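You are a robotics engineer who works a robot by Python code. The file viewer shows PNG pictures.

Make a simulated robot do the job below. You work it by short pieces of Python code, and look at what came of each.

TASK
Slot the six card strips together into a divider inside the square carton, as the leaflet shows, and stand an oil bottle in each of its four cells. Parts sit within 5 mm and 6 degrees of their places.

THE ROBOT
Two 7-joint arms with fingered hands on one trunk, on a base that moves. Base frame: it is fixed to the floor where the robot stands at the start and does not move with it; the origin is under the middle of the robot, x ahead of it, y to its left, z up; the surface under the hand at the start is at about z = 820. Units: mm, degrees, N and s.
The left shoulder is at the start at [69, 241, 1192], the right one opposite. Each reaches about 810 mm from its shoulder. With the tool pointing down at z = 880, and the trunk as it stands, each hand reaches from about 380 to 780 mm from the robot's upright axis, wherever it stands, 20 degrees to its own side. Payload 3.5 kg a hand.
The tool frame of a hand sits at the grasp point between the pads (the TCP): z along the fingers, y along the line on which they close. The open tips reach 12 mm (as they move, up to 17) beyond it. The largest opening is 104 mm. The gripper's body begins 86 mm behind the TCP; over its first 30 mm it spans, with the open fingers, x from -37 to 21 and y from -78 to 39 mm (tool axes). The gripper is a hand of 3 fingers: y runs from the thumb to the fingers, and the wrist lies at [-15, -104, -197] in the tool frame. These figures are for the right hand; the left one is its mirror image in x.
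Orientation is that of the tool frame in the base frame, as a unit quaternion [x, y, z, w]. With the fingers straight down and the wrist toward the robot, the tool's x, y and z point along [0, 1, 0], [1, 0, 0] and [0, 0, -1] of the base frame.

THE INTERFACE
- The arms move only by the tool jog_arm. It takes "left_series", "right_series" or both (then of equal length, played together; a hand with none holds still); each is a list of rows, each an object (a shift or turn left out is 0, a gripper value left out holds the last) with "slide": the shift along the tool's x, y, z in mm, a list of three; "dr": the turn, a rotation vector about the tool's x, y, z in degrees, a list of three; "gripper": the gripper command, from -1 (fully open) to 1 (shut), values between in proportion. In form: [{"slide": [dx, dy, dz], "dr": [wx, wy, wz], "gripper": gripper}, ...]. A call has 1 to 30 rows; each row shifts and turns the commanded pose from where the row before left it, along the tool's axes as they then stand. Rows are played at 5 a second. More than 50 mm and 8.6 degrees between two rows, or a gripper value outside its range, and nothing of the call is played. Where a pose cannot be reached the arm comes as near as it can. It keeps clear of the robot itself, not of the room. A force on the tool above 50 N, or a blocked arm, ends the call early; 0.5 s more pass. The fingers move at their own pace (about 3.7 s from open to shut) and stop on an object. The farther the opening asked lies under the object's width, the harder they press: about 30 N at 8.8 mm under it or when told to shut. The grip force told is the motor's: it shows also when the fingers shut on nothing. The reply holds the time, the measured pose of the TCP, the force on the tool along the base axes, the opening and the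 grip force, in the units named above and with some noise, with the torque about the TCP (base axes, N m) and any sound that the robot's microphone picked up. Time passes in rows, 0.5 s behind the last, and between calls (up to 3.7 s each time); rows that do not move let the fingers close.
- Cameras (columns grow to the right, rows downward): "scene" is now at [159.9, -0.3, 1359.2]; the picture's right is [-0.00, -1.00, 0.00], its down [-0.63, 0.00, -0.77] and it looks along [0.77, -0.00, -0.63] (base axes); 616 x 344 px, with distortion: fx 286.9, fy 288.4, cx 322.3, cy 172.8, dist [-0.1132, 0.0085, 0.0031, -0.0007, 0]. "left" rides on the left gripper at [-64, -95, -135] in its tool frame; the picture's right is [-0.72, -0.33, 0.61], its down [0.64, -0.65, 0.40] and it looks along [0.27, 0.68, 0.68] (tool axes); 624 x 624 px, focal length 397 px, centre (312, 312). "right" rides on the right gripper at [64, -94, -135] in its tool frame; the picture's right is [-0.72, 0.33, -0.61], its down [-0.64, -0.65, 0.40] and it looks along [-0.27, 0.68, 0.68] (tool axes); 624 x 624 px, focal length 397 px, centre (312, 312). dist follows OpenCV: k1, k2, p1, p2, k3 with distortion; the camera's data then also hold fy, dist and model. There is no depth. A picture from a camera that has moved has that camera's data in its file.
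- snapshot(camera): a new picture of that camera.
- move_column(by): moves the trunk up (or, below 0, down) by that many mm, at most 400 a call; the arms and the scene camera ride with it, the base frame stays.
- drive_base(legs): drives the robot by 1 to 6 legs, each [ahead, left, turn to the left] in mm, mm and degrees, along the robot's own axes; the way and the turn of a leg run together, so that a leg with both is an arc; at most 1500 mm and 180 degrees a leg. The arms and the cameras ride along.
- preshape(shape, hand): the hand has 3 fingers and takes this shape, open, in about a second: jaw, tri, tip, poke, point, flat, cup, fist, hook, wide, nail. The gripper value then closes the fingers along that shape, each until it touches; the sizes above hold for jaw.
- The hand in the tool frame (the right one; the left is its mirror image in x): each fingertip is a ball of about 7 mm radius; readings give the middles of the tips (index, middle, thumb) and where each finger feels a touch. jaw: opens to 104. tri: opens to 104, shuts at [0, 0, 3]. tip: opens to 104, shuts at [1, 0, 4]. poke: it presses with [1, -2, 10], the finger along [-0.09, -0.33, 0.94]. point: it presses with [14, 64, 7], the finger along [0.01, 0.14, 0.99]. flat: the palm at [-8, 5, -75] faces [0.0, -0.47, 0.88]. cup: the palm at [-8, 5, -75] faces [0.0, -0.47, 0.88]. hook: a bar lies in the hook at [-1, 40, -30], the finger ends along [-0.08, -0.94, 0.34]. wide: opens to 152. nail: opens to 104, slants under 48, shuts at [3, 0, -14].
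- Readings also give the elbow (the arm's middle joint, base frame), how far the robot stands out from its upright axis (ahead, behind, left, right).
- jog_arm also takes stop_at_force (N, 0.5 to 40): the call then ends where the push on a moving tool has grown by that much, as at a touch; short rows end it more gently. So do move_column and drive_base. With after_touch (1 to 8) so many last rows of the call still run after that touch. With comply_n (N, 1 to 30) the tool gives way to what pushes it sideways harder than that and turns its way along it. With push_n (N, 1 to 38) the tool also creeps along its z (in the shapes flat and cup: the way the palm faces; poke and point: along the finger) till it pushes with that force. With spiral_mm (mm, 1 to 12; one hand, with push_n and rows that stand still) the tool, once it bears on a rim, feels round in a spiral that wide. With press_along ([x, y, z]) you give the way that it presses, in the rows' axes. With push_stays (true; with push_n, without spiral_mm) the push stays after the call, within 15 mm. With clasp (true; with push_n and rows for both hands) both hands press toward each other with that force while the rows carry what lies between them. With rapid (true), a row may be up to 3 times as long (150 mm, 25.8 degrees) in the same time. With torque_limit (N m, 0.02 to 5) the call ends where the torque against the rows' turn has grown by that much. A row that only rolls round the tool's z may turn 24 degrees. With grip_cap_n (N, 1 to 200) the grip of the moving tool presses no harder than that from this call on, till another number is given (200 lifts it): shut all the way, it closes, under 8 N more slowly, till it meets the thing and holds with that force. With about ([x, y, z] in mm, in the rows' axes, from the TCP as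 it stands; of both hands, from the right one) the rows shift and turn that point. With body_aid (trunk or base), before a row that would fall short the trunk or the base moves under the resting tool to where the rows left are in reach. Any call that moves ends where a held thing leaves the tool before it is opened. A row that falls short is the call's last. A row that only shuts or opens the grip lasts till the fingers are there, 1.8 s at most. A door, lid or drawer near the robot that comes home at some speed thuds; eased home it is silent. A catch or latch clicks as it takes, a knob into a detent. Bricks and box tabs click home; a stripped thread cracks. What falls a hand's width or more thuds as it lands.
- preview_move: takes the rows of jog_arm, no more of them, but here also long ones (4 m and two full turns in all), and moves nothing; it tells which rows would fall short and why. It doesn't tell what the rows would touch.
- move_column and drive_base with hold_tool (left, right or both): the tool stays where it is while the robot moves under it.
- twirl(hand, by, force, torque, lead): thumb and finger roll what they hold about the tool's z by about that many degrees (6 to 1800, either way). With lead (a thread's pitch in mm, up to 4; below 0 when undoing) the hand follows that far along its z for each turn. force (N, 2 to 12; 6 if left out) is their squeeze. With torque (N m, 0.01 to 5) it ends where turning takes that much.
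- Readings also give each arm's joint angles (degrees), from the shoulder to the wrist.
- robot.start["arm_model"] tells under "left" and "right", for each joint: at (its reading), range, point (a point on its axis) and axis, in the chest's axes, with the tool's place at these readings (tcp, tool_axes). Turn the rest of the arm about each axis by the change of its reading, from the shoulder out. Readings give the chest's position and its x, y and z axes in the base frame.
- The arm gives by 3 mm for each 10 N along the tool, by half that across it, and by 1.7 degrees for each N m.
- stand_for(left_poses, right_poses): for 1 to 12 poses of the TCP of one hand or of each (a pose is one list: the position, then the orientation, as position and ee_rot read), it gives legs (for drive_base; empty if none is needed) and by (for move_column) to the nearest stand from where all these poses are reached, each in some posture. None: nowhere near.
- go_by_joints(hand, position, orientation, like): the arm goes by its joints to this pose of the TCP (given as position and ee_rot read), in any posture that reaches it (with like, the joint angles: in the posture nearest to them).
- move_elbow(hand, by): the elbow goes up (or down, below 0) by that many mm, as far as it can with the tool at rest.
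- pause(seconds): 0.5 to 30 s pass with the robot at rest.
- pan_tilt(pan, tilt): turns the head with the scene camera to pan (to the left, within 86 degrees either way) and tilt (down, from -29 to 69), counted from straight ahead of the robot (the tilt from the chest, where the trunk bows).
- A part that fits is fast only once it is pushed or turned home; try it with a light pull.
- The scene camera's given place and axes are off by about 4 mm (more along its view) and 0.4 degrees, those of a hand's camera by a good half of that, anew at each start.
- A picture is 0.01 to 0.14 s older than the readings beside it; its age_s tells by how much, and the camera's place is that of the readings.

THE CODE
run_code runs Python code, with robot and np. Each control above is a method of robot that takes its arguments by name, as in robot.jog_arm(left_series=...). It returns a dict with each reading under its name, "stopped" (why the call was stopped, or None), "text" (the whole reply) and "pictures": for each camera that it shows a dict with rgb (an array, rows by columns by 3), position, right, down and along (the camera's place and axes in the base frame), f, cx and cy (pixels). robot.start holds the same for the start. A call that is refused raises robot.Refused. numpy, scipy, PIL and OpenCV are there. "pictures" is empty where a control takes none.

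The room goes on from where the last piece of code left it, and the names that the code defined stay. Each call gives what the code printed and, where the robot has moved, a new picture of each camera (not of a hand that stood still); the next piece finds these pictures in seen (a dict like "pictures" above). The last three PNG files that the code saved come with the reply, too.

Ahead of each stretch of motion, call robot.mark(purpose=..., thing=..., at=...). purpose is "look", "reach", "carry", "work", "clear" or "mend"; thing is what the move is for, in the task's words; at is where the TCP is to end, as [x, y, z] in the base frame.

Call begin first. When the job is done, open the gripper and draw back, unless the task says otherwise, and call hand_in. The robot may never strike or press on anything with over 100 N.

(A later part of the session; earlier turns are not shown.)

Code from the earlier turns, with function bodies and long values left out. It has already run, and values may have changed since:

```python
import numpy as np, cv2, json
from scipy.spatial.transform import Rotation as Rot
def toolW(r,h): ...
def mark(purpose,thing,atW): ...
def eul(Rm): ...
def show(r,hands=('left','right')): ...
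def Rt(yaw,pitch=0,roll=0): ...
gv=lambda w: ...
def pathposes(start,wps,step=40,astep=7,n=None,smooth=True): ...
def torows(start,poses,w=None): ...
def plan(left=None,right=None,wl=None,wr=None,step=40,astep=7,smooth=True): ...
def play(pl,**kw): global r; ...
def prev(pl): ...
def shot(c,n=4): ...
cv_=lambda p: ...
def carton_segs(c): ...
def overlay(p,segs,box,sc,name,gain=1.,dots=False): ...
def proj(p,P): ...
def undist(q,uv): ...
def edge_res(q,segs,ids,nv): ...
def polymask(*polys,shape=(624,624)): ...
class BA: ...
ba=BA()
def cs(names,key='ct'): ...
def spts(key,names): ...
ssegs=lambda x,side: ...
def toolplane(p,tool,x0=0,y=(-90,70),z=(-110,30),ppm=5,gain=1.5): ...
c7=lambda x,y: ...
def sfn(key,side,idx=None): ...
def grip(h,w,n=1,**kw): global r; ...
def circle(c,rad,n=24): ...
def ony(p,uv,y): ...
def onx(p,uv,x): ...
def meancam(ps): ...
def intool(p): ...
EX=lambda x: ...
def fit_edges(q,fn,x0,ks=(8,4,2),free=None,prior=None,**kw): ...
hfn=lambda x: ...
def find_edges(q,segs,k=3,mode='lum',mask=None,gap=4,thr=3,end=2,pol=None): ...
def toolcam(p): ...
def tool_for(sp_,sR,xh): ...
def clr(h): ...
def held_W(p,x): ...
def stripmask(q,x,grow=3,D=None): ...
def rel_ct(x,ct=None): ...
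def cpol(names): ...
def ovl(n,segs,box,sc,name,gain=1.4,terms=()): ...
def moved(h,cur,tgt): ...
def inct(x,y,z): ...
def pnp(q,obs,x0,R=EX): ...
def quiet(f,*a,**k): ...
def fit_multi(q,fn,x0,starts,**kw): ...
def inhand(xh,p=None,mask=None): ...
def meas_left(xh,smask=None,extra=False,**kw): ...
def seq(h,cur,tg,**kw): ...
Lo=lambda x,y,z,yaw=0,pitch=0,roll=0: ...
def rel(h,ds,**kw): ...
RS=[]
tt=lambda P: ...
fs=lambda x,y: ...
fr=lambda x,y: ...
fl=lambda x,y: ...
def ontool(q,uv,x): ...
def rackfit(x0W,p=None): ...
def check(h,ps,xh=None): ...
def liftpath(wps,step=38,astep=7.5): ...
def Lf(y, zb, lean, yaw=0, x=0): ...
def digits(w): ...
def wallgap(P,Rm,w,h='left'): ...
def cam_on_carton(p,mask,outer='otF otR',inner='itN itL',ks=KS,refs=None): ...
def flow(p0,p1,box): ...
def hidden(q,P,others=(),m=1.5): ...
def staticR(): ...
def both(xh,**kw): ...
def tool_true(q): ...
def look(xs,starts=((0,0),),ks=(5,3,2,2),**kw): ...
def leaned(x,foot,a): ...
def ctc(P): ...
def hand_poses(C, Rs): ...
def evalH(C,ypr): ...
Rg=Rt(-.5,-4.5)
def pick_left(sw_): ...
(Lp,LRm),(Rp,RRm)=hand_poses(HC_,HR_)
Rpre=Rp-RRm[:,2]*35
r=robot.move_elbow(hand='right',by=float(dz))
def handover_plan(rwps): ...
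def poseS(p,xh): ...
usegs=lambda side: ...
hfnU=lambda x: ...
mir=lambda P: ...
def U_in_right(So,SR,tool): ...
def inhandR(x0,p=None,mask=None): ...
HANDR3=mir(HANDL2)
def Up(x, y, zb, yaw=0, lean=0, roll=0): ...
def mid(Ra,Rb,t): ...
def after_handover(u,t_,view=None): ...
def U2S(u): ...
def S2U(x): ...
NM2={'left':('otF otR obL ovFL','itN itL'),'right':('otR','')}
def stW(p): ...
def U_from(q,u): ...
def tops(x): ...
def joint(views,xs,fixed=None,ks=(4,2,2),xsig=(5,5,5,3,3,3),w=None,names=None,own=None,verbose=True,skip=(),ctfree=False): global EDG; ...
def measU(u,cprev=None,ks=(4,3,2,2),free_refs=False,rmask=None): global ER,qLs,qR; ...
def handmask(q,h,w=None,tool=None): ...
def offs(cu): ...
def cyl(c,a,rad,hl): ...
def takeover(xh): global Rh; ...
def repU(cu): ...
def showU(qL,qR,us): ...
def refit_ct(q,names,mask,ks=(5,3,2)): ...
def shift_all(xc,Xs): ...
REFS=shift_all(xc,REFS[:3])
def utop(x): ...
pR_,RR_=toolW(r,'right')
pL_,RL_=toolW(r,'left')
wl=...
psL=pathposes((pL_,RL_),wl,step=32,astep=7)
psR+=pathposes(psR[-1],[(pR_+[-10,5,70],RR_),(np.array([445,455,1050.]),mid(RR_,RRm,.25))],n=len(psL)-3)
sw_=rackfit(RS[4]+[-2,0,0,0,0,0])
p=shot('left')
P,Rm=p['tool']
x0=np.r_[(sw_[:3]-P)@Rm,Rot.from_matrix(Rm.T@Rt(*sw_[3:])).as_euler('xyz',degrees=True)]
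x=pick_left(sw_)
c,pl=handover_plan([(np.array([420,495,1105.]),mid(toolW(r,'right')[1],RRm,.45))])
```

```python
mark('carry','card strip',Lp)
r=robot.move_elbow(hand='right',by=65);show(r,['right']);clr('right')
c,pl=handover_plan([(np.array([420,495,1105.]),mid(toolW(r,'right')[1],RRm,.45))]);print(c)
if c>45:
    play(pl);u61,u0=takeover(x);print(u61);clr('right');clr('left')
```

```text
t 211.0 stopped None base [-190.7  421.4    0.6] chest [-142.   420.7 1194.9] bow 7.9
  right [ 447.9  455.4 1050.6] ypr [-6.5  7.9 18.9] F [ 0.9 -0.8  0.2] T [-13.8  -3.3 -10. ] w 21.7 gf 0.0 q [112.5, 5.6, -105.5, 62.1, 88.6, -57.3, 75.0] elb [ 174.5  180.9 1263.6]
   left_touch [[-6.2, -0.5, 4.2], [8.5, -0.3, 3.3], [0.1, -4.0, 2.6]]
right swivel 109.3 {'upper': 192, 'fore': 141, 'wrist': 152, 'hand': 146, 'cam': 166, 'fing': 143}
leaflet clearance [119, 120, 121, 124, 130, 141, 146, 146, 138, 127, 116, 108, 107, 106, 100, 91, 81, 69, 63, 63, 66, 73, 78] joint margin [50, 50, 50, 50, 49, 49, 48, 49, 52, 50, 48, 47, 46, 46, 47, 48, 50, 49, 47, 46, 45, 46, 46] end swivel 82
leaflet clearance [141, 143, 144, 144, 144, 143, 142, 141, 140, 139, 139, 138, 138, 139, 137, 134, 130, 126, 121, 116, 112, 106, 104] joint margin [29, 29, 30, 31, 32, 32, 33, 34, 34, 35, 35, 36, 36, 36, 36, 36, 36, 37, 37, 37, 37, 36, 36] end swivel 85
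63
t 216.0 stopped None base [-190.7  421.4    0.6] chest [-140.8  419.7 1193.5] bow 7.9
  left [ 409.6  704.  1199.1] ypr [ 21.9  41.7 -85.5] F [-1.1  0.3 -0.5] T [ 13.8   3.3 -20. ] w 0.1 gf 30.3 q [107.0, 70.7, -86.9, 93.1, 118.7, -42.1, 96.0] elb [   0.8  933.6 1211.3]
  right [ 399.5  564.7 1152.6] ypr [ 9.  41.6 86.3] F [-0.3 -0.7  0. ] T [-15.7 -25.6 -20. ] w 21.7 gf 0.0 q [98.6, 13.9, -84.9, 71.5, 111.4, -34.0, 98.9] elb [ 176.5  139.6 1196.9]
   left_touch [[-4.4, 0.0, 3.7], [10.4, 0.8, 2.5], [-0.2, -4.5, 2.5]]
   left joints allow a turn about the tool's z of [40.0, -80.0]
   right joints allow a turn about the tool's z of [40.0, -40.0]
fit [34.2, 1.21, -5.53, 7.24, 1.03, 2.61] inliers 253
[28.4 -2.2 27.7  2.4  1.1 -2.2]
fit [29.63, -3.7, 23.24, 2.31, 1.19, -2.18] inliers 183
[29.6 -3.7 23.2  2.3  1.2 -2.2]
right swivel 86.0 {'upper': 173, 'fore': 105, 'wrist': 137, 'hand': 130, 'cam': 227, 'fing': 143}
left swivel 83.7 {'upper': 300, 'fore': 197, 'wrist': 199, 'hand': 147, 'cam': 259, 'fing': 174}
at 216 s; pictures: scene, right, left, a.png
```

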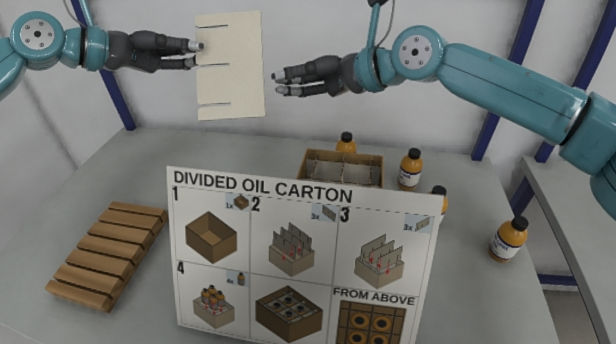

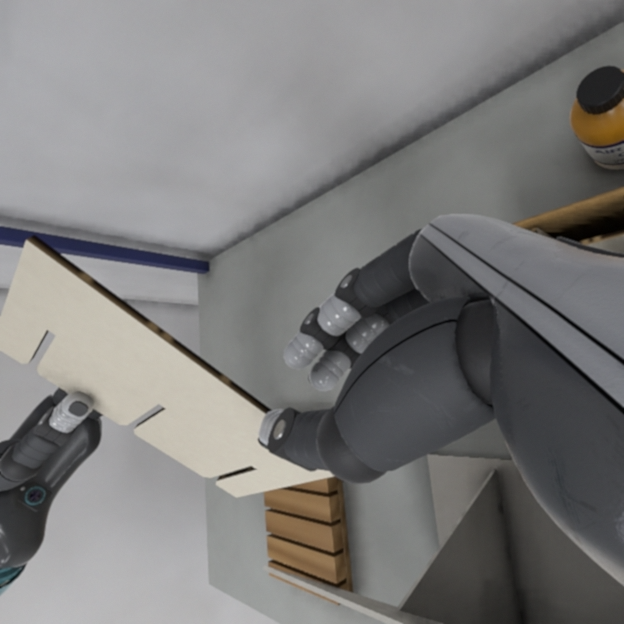

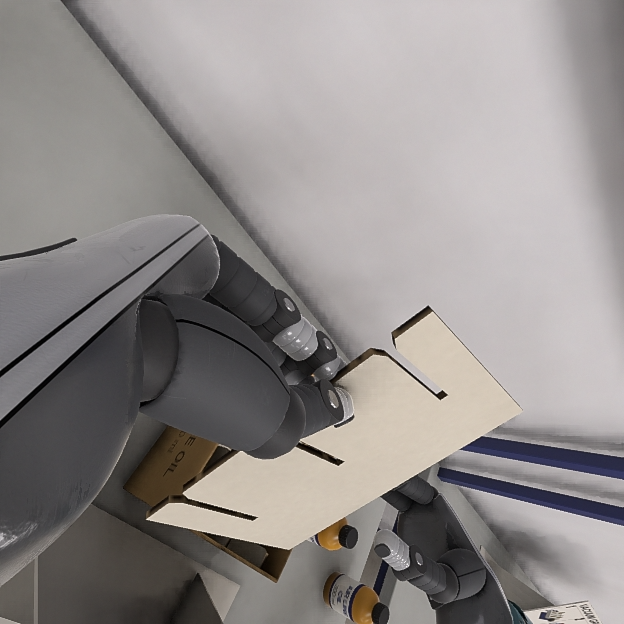

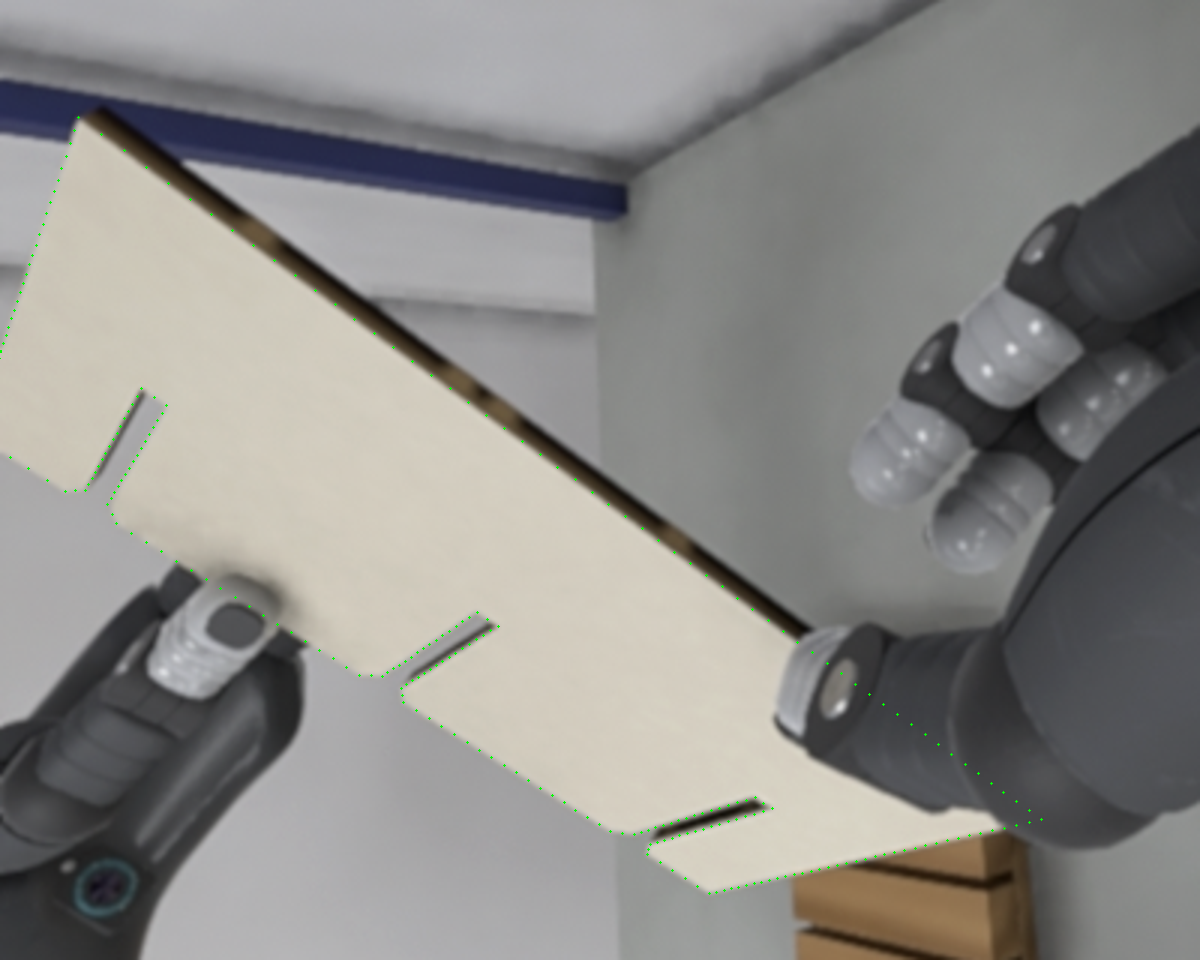

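```python
UG2=np.array([32.5,-2,-7.5,4,0,0]);P,Rm=Rh['tool']; tp,tR=tool_for(P+Rm@u61[:3],Rm@EX(u61[3:]),UG2)
mark('reach','card strip',tp)
play(plan(right=[(tp-tR[:,2]*20,tR),(tp,tR)],step=10)); grip('right',0,n=2)
p=shot('right');u=inhandR(UG2,p,polymask(HANDR3)|handmask(cv_(p),'left'));print(u)
ovl(cv_(intool(p)),hfnU(u),(0,150,500,560),2,'a.png',1.1)
```

```text
t 217.4 stopped None base [-190.7  421.4    0.6] chest [-141.   419.7 1193.5] bow 7.9
  right [ 389.8  594.9 1149.7] ypr [ 7.3 39.5 86.2] F [-0.7 -0.5  0.7] T [27.5  6.6 20. ] w 21.7 gf 0.0 q [100.7, 10.6, -89.6, 72.9, 104.7, -27.4, 108.2] elb [ 182.2  156.1 1201.3]
   left_touch [[-4.6, 0.5, 4.3], [10.5, 0.9, 2.7], [-0.2, -3.6, 3.8]]
   right joints allow a turn about the tool's z of [50.0, -20.0]
t 219.4 stopped None base [-190.7  421.4    0.6] chest [-141.   419.7 1193.5] bow 7.9
  right [ 389.9  594.4 1149.5] ypr [ 7.2 39.6 86.3] F [ 0.9 -0.1  0.7] T [  2.   22.3 -60. ] w 0.0 gf 30.3 q [100.7, 10.6, -89.6, 72.9, 104.7, -27.4, 108.3] elb [ 182.2  156.1 1201.3]
   left_mean force [-0.06, 0.07, -0.26]
   left_touch [[-4.8, -0.3, 4.3], [11.1, 1.3, 2.6], [0.2, -3.4, 3.3]]
   right_mean force [0.02, -0.1, 0.17]
   right_touch [[5.9, 0.6, 3.3], [-9.8, 1.2, 3.8], [-0.3, -1.5, 3.4]]
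   right joints allow a turn about the tool's z of [50.0, -20.0]
  tips [[5.9, 4.8, 4.2], [-8.8, 6.0, 2.6], [0.0, -7.0, 3.3]]
fit [32.07, -2.0, -7.18, 3.98, 0.24, -1.27] inliers 224
[32.1 -2.  -7.2  4.   0.2 -1.3]
at 219 s; pictures: scene, right, a.png
```

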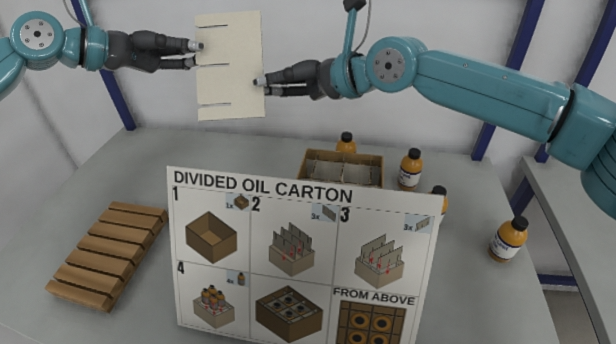

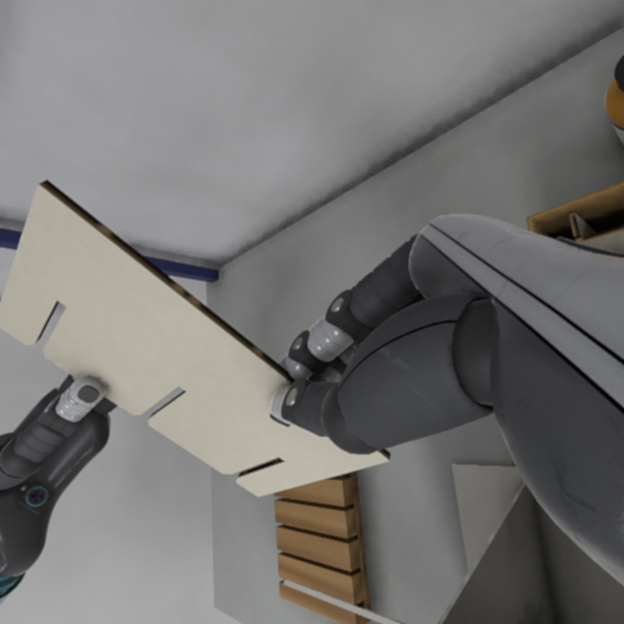

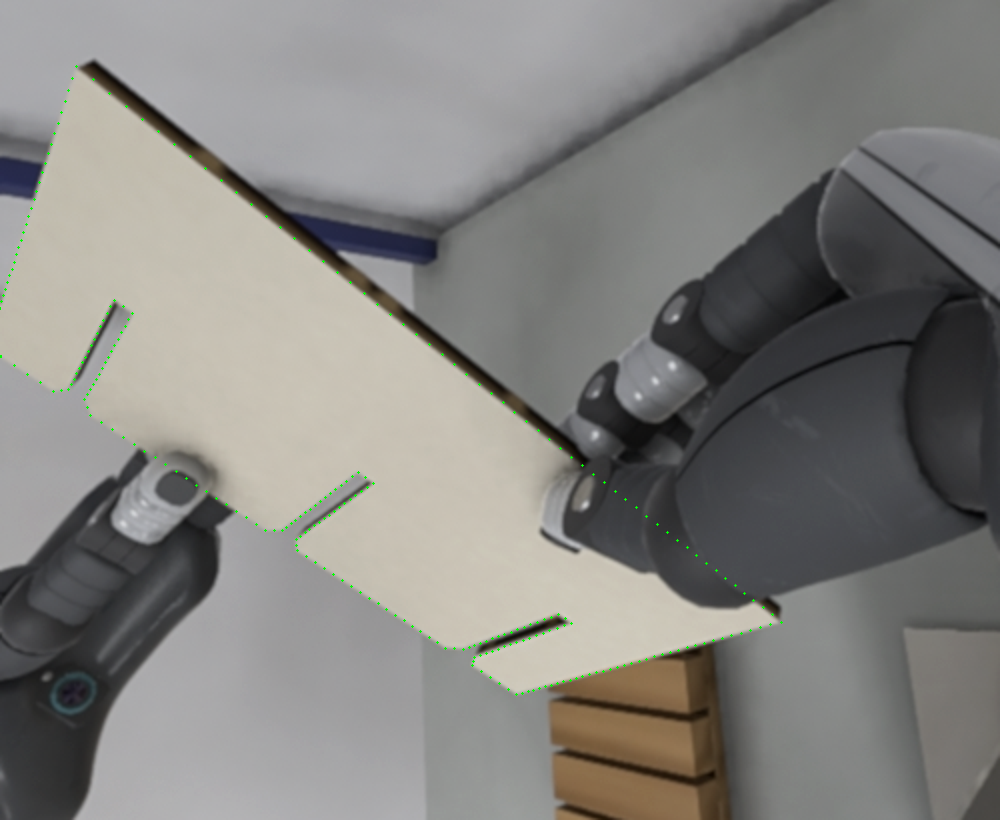

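```python
mark('clear','card strip',toolW(r,'left')[0])
grip('left',15)
p=shot('right');u=inhandR(u,p,polymask(HANDR3)|handmask(cv_(p),'left'));print(u)
VIEW2=(np.array([400,705,1035.]),Rt(-58))
c,d,pl=after_handover(u,Up(-67,-1.5,15),VIEW2);print(c,d)
prev(pl)
```

```text
t 220.7 stopped None base [-190.7  421.4    0.6] chest [-141.   419.7 1193.5] bow 7.9
  left [ 409.3  704.1 1199.1] ypr [ 22.   41.5 -85.4] F [0.  0.6 0. ] T [27.5  6.6  0. ] w 15.7 gf 0.0 q [107.0, 70.7, -86.8, 93.1, 118.8, -42.2, 95.9] elb [   0.8  933.6 1211.3]
   left_mean force [-0.05, 0.38, 0.2]
   right_mean force [-0.02, -0.05, 0.06]
   right_touch [[5.7, 1.5, 3.4], [-9.2, 2.0, 2.2], [0.4, -3.6, 3.2]]
   left joints allow a turn about the tool's z of [40.0, -80.0]
  tips [[-5.7, 13.5, 3.5], [10.9, 13.8, 4.1], [-0.1, -16.4, 2.9]]
fit [32.1, -3.42, -6.77, 4.4, -0.42, -3.59] inliers 224
[32.1 -3.4 -6.8  4.4 -0.4 -3.6]
leaflet clearance [148, 150, 155, 158, 164, 164, 162, 161, 160, 160, 161, 160, 157, 150, 142, 135, 129, 123, 118, 112, 101, 92] joint margin [44, 43, 41, 39, 35, 33, 31, 31, 31, 31, 32, 33, 32, 34, 35, 36, 38, 39, 41, 43, 45, 46] end swivel 83
leaflet clearance [79, 79, 81, 77, 71, 68, 67, 68, 71, 75, 80, 83, 88, 90, 90, 85, 81, 76, 71, 63, 54, 49] joint margin [33, 34, 35, 35, 36, 37, 38, 38, 39, 39, 39, 39, 38, 37, 36, 35, 33, 32, 30, 29, 29, 28] end swivel 127
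strip to left hand [0, 11, 32, 34, 40, 46, 50, 58, 70, 84, 100, 115, 126, 132, 139, 143, 146, 147, 147, 143, 133, 127] lowest [1104, 1104, 1104, 1098, 1086, 1074, 1063, 1053, 1043, 1035, 1027, 1018, 1009, 1001, 994, 988, 983, 979, 975, 967, 949, 939]
49 34
every row is in reach
left fingertips at the last pose, as now bent (base frame): [[1682.0, 141.0, 1031.0], [1697.0, 133.0, 1031.0], [1700.0, 165.0, 1032.0]]
right fingertips at the last pose, as now bent (base frame): [[1447.0, 35.0, 1039.0], [1435.0, 27.0, 1040.0], [1436.0, 44.0, 1040.0]]
at 221 s; pictures: scene, left
```

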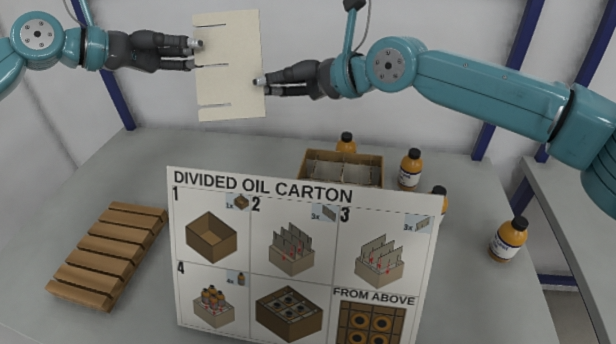

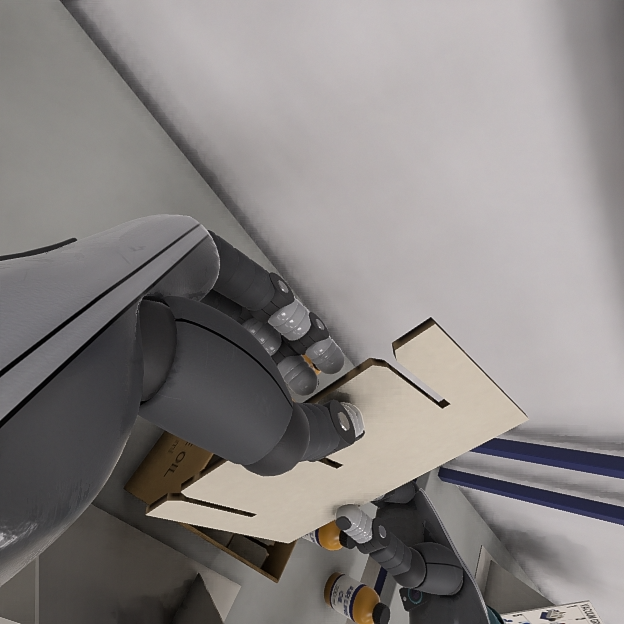

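```python
t_=Up(-67,-1.5,15);mark('carry','card strip',tool_for(t_[:3],Rt(*t_[3:]),u)[0])
play(pl)
pR=shot('right');pLs=shot('left');u=inhandR(u,pR,polymask(HANDR3))
cu=U_from(stW(pR),u);repU(cu);clr('right');clr('left')
def showU(qL,qR,us):
    S=cs('otF otR itN otN itL obL obN')(ba.v)+[s_ for x in REFS[:3] for s_ in tops(x)]+[s_ for u in us for s_ in ssegs(U2S(u),-1)]
    ovl(qL,S,(270,0,600,330),3.5,'a.png',1.2);ovl(qR,S,(0,220,420,624),3,'b.png',1.4)
showU(stW(pLs),stW(pR),[cu])
```

```text
t 225.6 stopped None base [-190.7  421.4    0.6] chest [-142.3  420.6 1191.6] bow 8.0
  left [ 398.9  704.9 1034.5] ypr [-57.7  -0.2  -0.2] F [-0.2 -0.6  1.3] T [-22.3   2.   40. ] w 15.2 gf 0.1 q [97.1, 50.7, -80.2, 73.1, 109.3, -68.7, -38.6] elb [  88.9  878.6 1191.7]
  right [ 362.9  430.3 1044. ] ypr [-4.5 -4.1  0.5] F [ 0.2 -0.5  0.5] T [-36.   -1.3  40. ] w 0.0 gf 30.4 q [126.7, 6.2, -116.6, 93.7, 74.6, -66.4, 98.0] elb [ 152.2  173.1 1324.8]
   right_touch [[6.4, 1.2, 3.1], [-9.1, 2.2, 2.5], [0.6, -2.9, 2.9]]
   left joints allow a turn about the tool's z of [40.0, -180.0]
   right joints allow a turn about the tool's z of [80.0, -130.0]
fit [31.94, -3.52, -7.12, 5.41, 0.66, -4.18] inliers 212
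top [-63.2  -1.1 124.8] ypr [0.8 1.3 0.9] slots [[-64.9, -64.4, 13.9], [-65.7, 0.6, 14.9], [-66.6, 65.6, 15.9]]
right swivel 125.8 {'upper': 253, 'fore': 120, 'wrist': 115, 'hand': 62, 'cam': 85, 'fing': 50}
left swivel 82.2 {'upper': 210, 'fore': 136, 'wrist': 158, 'hand': 108, 'cam': 90, 'fing': 99}
at 226 s; pictures: scene, right, left, a.png, b.png
```

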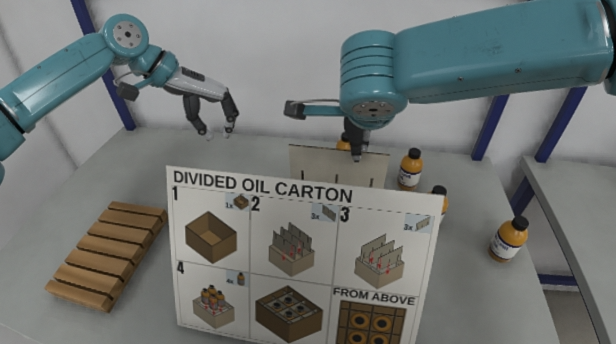

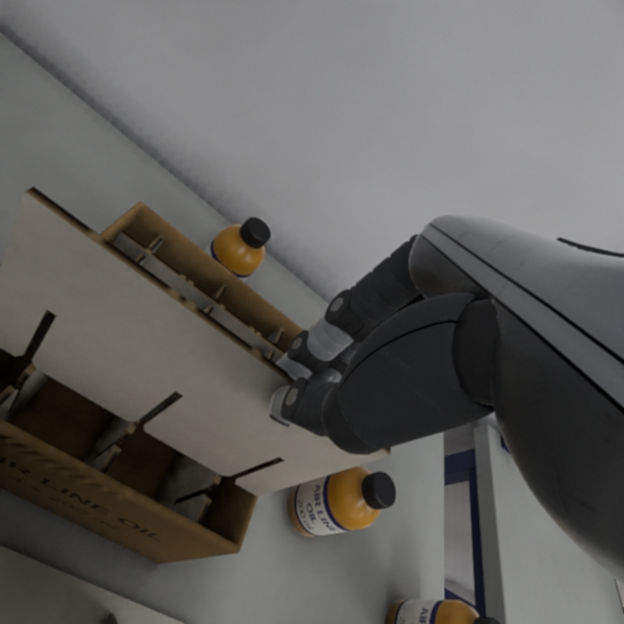

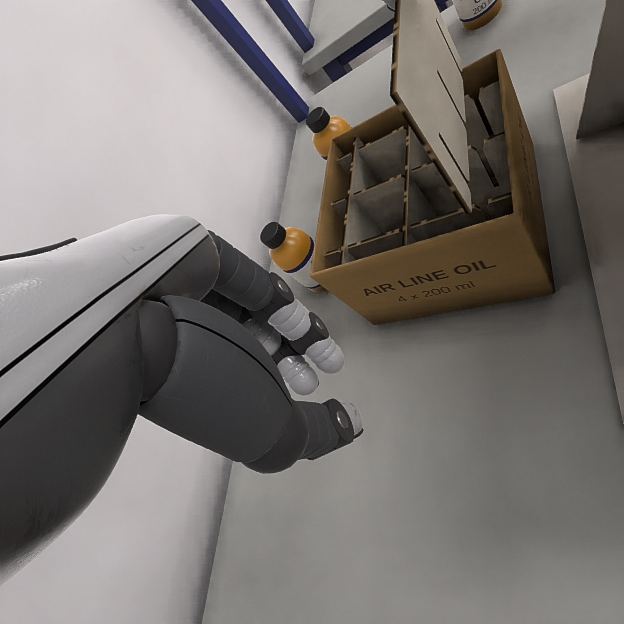

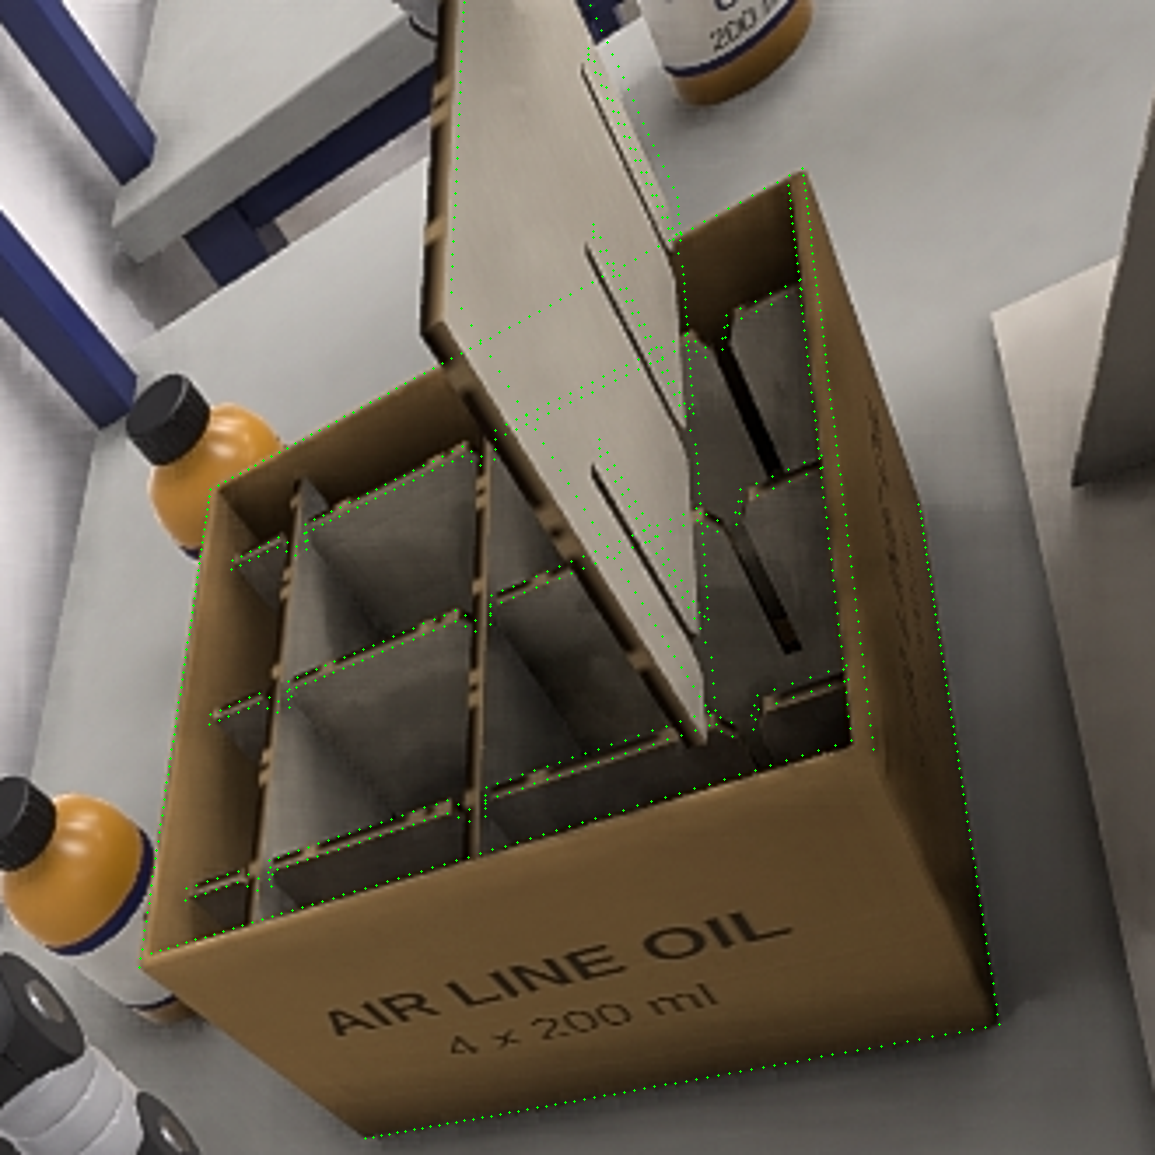

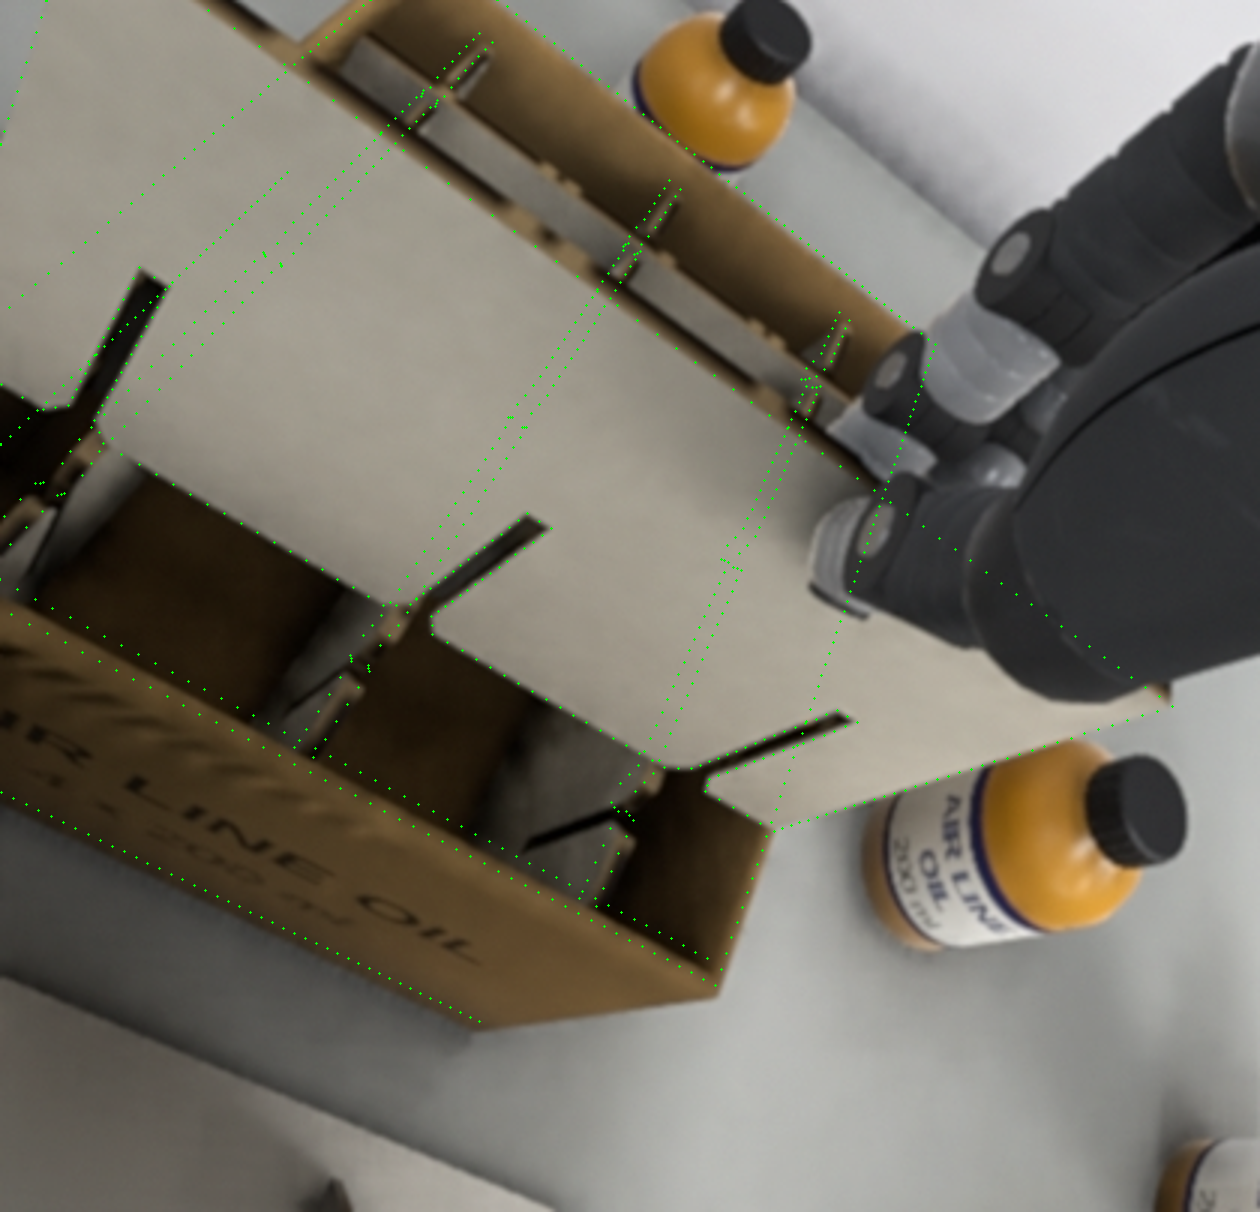

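```python
NM2_old=NM2
NM2={'left':('otF otR obL ovFL obN','itN itL'),'right':('otR otF otL','itN')}
(qLs,qR),X=joint([(stW(pLs),1.2),(stW(pR),1.2)],[U2S(cu)],ks=(7,5,3,2)); cu=S2U(X[0])
u,cu,refs_=measU(u,free_refs=True)
for x in refs_:
    Rm=Rt(*x[3:]);print([ctc(x[:3]+Rm@[a,0,0]).round(1).tolist() for a in(-65,0,65)])
REFS=refs_;repU(cu);showU(qLs,qR,[cu])
```

```text
views [2.23, -4.06, -0.19, -0.54, -0.34, 0.01, -0.78, 1.07, 3.07, 0.52, -0.11, 0.09] ct [-0.0, 0.0] n [97, 61, 183, 25, 47, 17, 32, 35, 12, 48, 43, 259, 9, 15, 9, 17, 8, 16] med 0.2
strip [364.57, 464.57, 937.03, 0.01, 0.93, 181.18]
corners in carton (slotted -,+ ; plain -,+): [[-64.3, 89.6, 14.1], [-61.1, -87.2, 10.5], [-62.5, 87.3, 124.0], [-59.3, -89.4, 120.3]] inner half 89.89
fit [31.97, -3.53, -7.15, 5.4, 0.63, -4.18] inliers 212
views [-1.37, 0.14, -0.04, 0.03, 0.24, 0.01, 0.29, -1.0, -0.5, -0.19, -0.02, -0.02] ct [-0.0, -0.0] n [96, 61, 27, 48, 20, 34, 34, 11, 183, 48, 43, 10, 14, 10, 17, 8, 15, 259] med 0.14
strip [425.73, 462.44, 915.26, -91.17, 0.19, 0.04]
corners in carton (slotted -,+ ; plain -,+): [[-89.9, 0.4, -9.5], [86.9, 0.0, -9.4], [-89.8, 0.7, -119.5], [87.0, 0.4, -119.3]] inner half 89.89
strip [424.72, 397.36, 914.79, -91.2, 0.1, 0.01]
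corners in carton (slotted -,+ ; plain -,+): [[-89.7, -64.7, -10.0], [87.1, -65.1, -9.9], [-89.7, -64.5, -119.9], [87.1, -64.9, -119.8]] inner half 89.89
strip [426.64, 526.96, 915.73, -91.01, -0.54, 0.02]
corners in carton (slotted -,+ ; plain -,+): [[-90.2, 64.7, -9.0], [86.6, 64.8, -9.0], [-90.2, 63.6, -119.0], [86.6, 63.8, -118.9]] inner half 89.89
strip [364.21, 464.77, 937.77, -0.11, 1.09, 181.1]
corners in carton (slotted -,+ ; plain -,+): [[-64.5, 89.8, 14.7], [-61.6, -87.0, 11.3], [-62.4, 87.7, 124.6], [-59.5, -89.1, 121.2]] inner half 89.89
[[-66.5, 0.3, -9.5], [-1.5, 0.2, -9.5], [63.5, 0.1, -9.4]]
[[-66.3, -64.7, -10.0], [-1.3, -64.9, -10.0], [63.7, -65.1, -9.9]]
[[-66.8, 64.7, -9.0], [-1.8, 64.7, -9.0], [63.2, 64.8, -9.0]]
top [-60.9  -0.7 122.9] ypr [1.  1.1 1.1] slots [[-62.0, -63.6, 11.8], [-63.1, 1.4, 13.0], [-64.1, 66.4, 14.3]]
at 226 s; pictures: a.png, b.png
```

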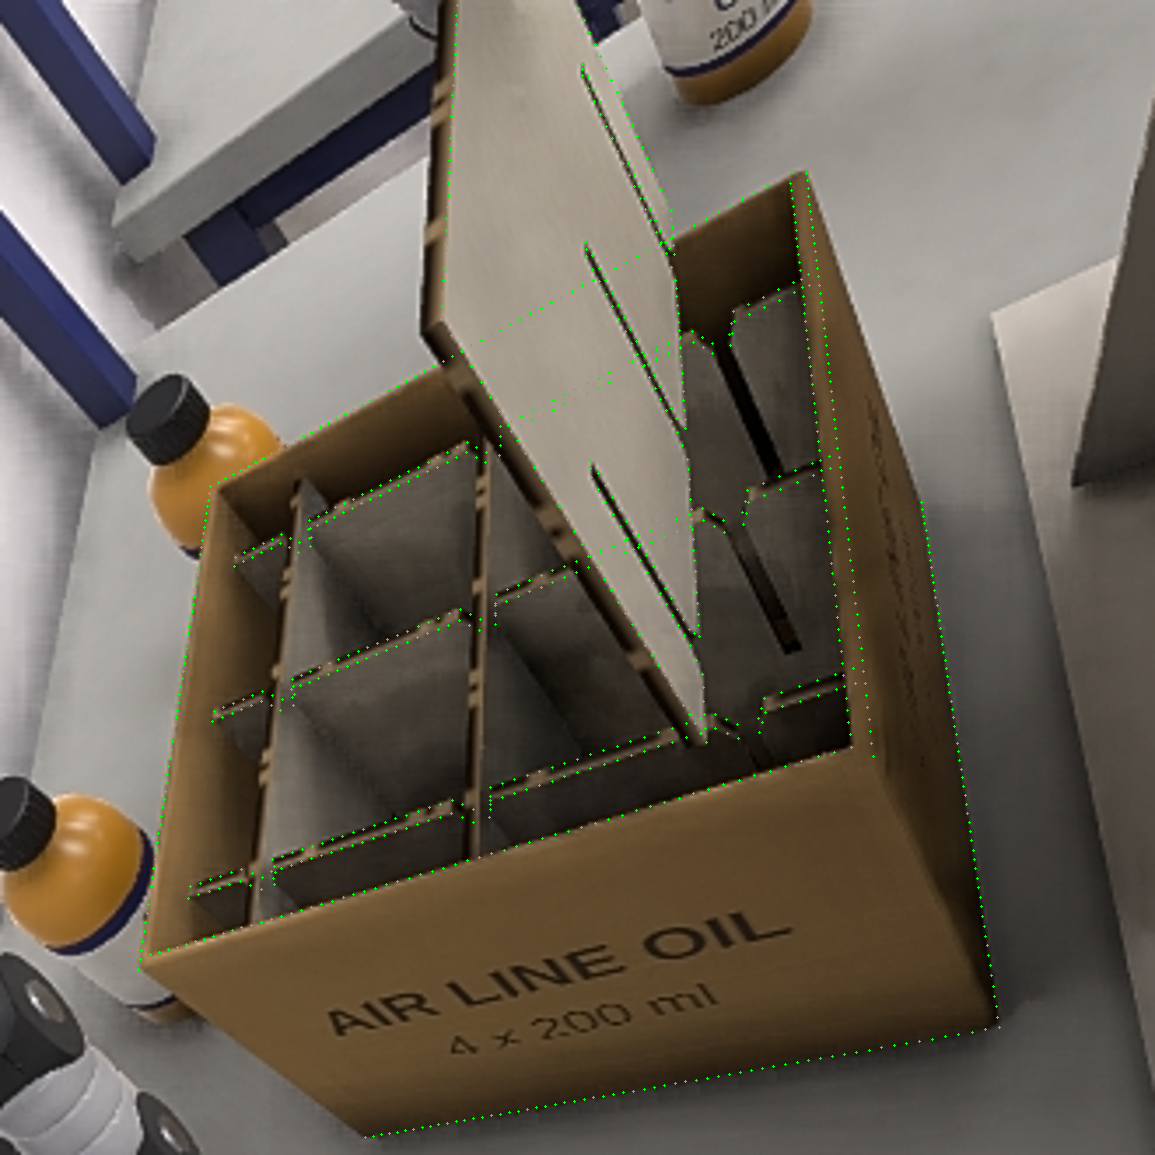

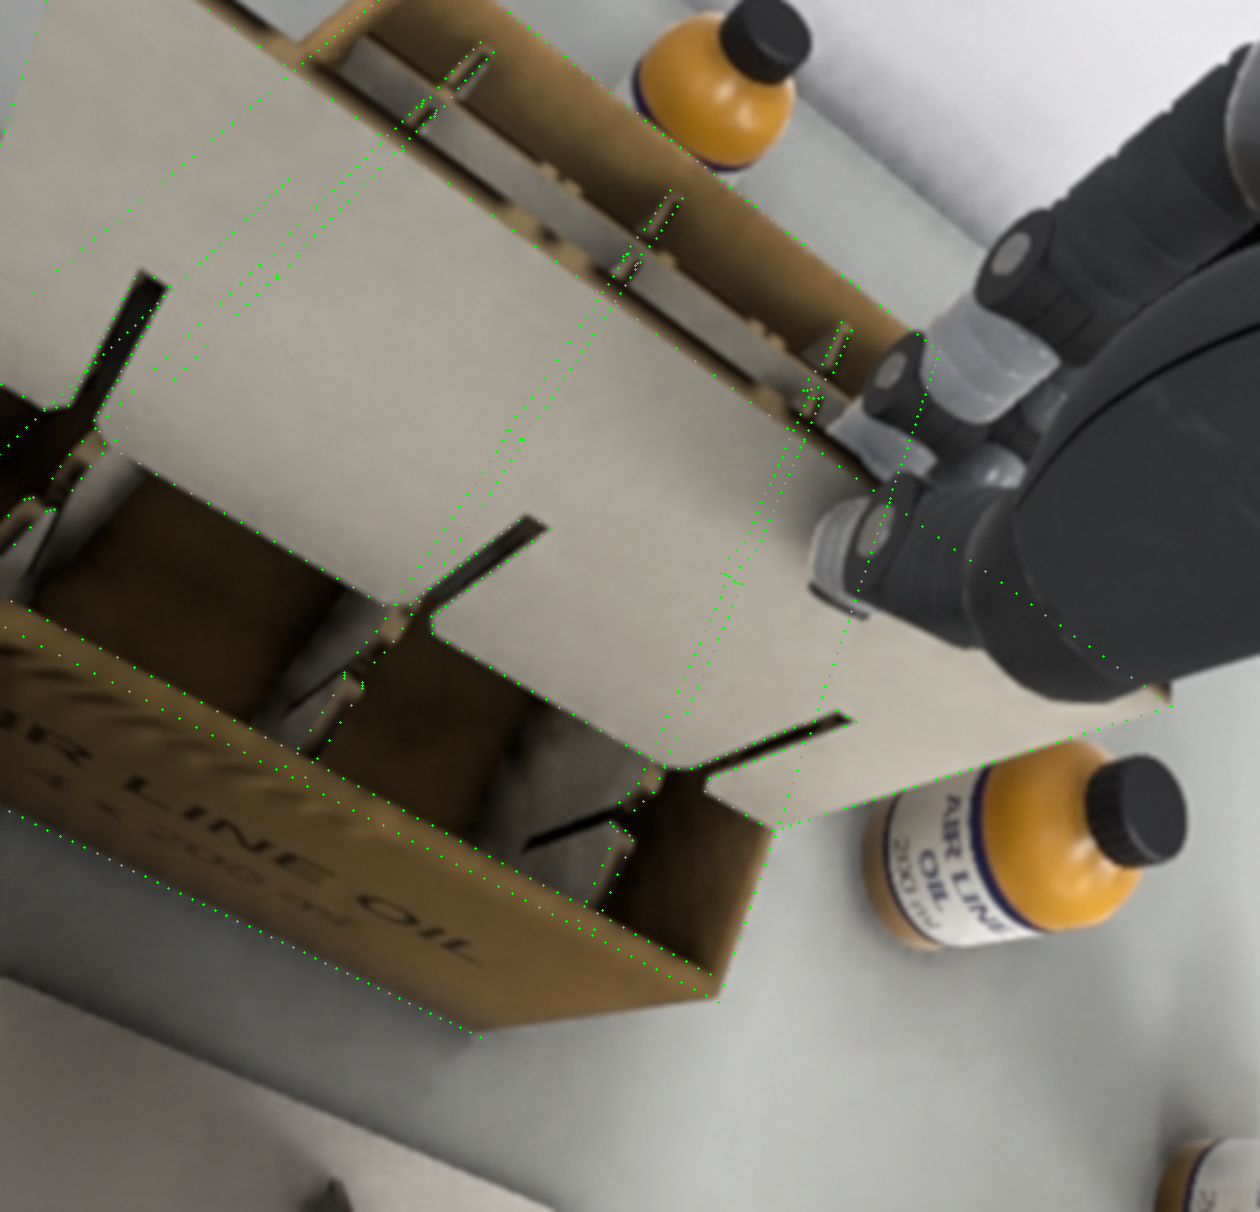

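```python
play(seq('right',cu,[Up(-66.5,0,3)]),stop_at_force=2)
u,cu=measU(u,ks=(6,4,2,2));repU(cu);showU(qLs,qR,[cu])
```

```text
t 226.6 stopped None base [-190.7  421.4    0.6] chest [-142.6  420.8 1192. ] bow 7.9
  right [ 356.2  429.9 1033.3] ypr [-5.4 -5.5 -0.2] F [ 0.2  0.1 -0.7] T [-18.3  46.5   0. ] w 0.0 gf 29.4 q [125.5, 5.5, -116.6, 95.5, 71.4, -68.7, 101.9] elb [ 156.8  179.3 1317. ]
   right_touch [[5.9, 0.7, 4.1], [-10.5, 1.8, 4.0], [0.7, -3.9, 3.1]]
   right joints allow a turn about the tool's z of [80.0, -140.0]
fit [32.78, -1.95, -7.13, 5.45, 0.27, -1.25] inliers 208
views [-0.21, 0.35, 0.05, 0.0, 0.07, -0.03, 0.06, -1.99, -0.6, 0.0, -0.01, 0.05] ct [-0.0, -0.0] n [98, 60, 181, 23, 46, 19, 32, 34, 11, 42, 45, 274, 5, 16, 7, 19, 9, 15] med 0.15
strip [362.98, 464.7, 928.08, -4.07, -0.16, 180.16]
corners in carton (slotted -,+ ; plain -,+): [[-59.6, 89.6, 3.6], [-68.9, -87.0, 3.1], [-60.0, 89.3, 113.5], [-69.3, -87.3, 113.0]] inner half 89.89
top [-64.6   1.  113.2] ypr [-3.  -0.2  0.2] slots [[-67.7, -63.6, 3.1], [-64.3, 1.3, 3.3], [-60.9, 66.2, 3.5]]
at 227 s; pictures: scene, right, a.png, b.png
```

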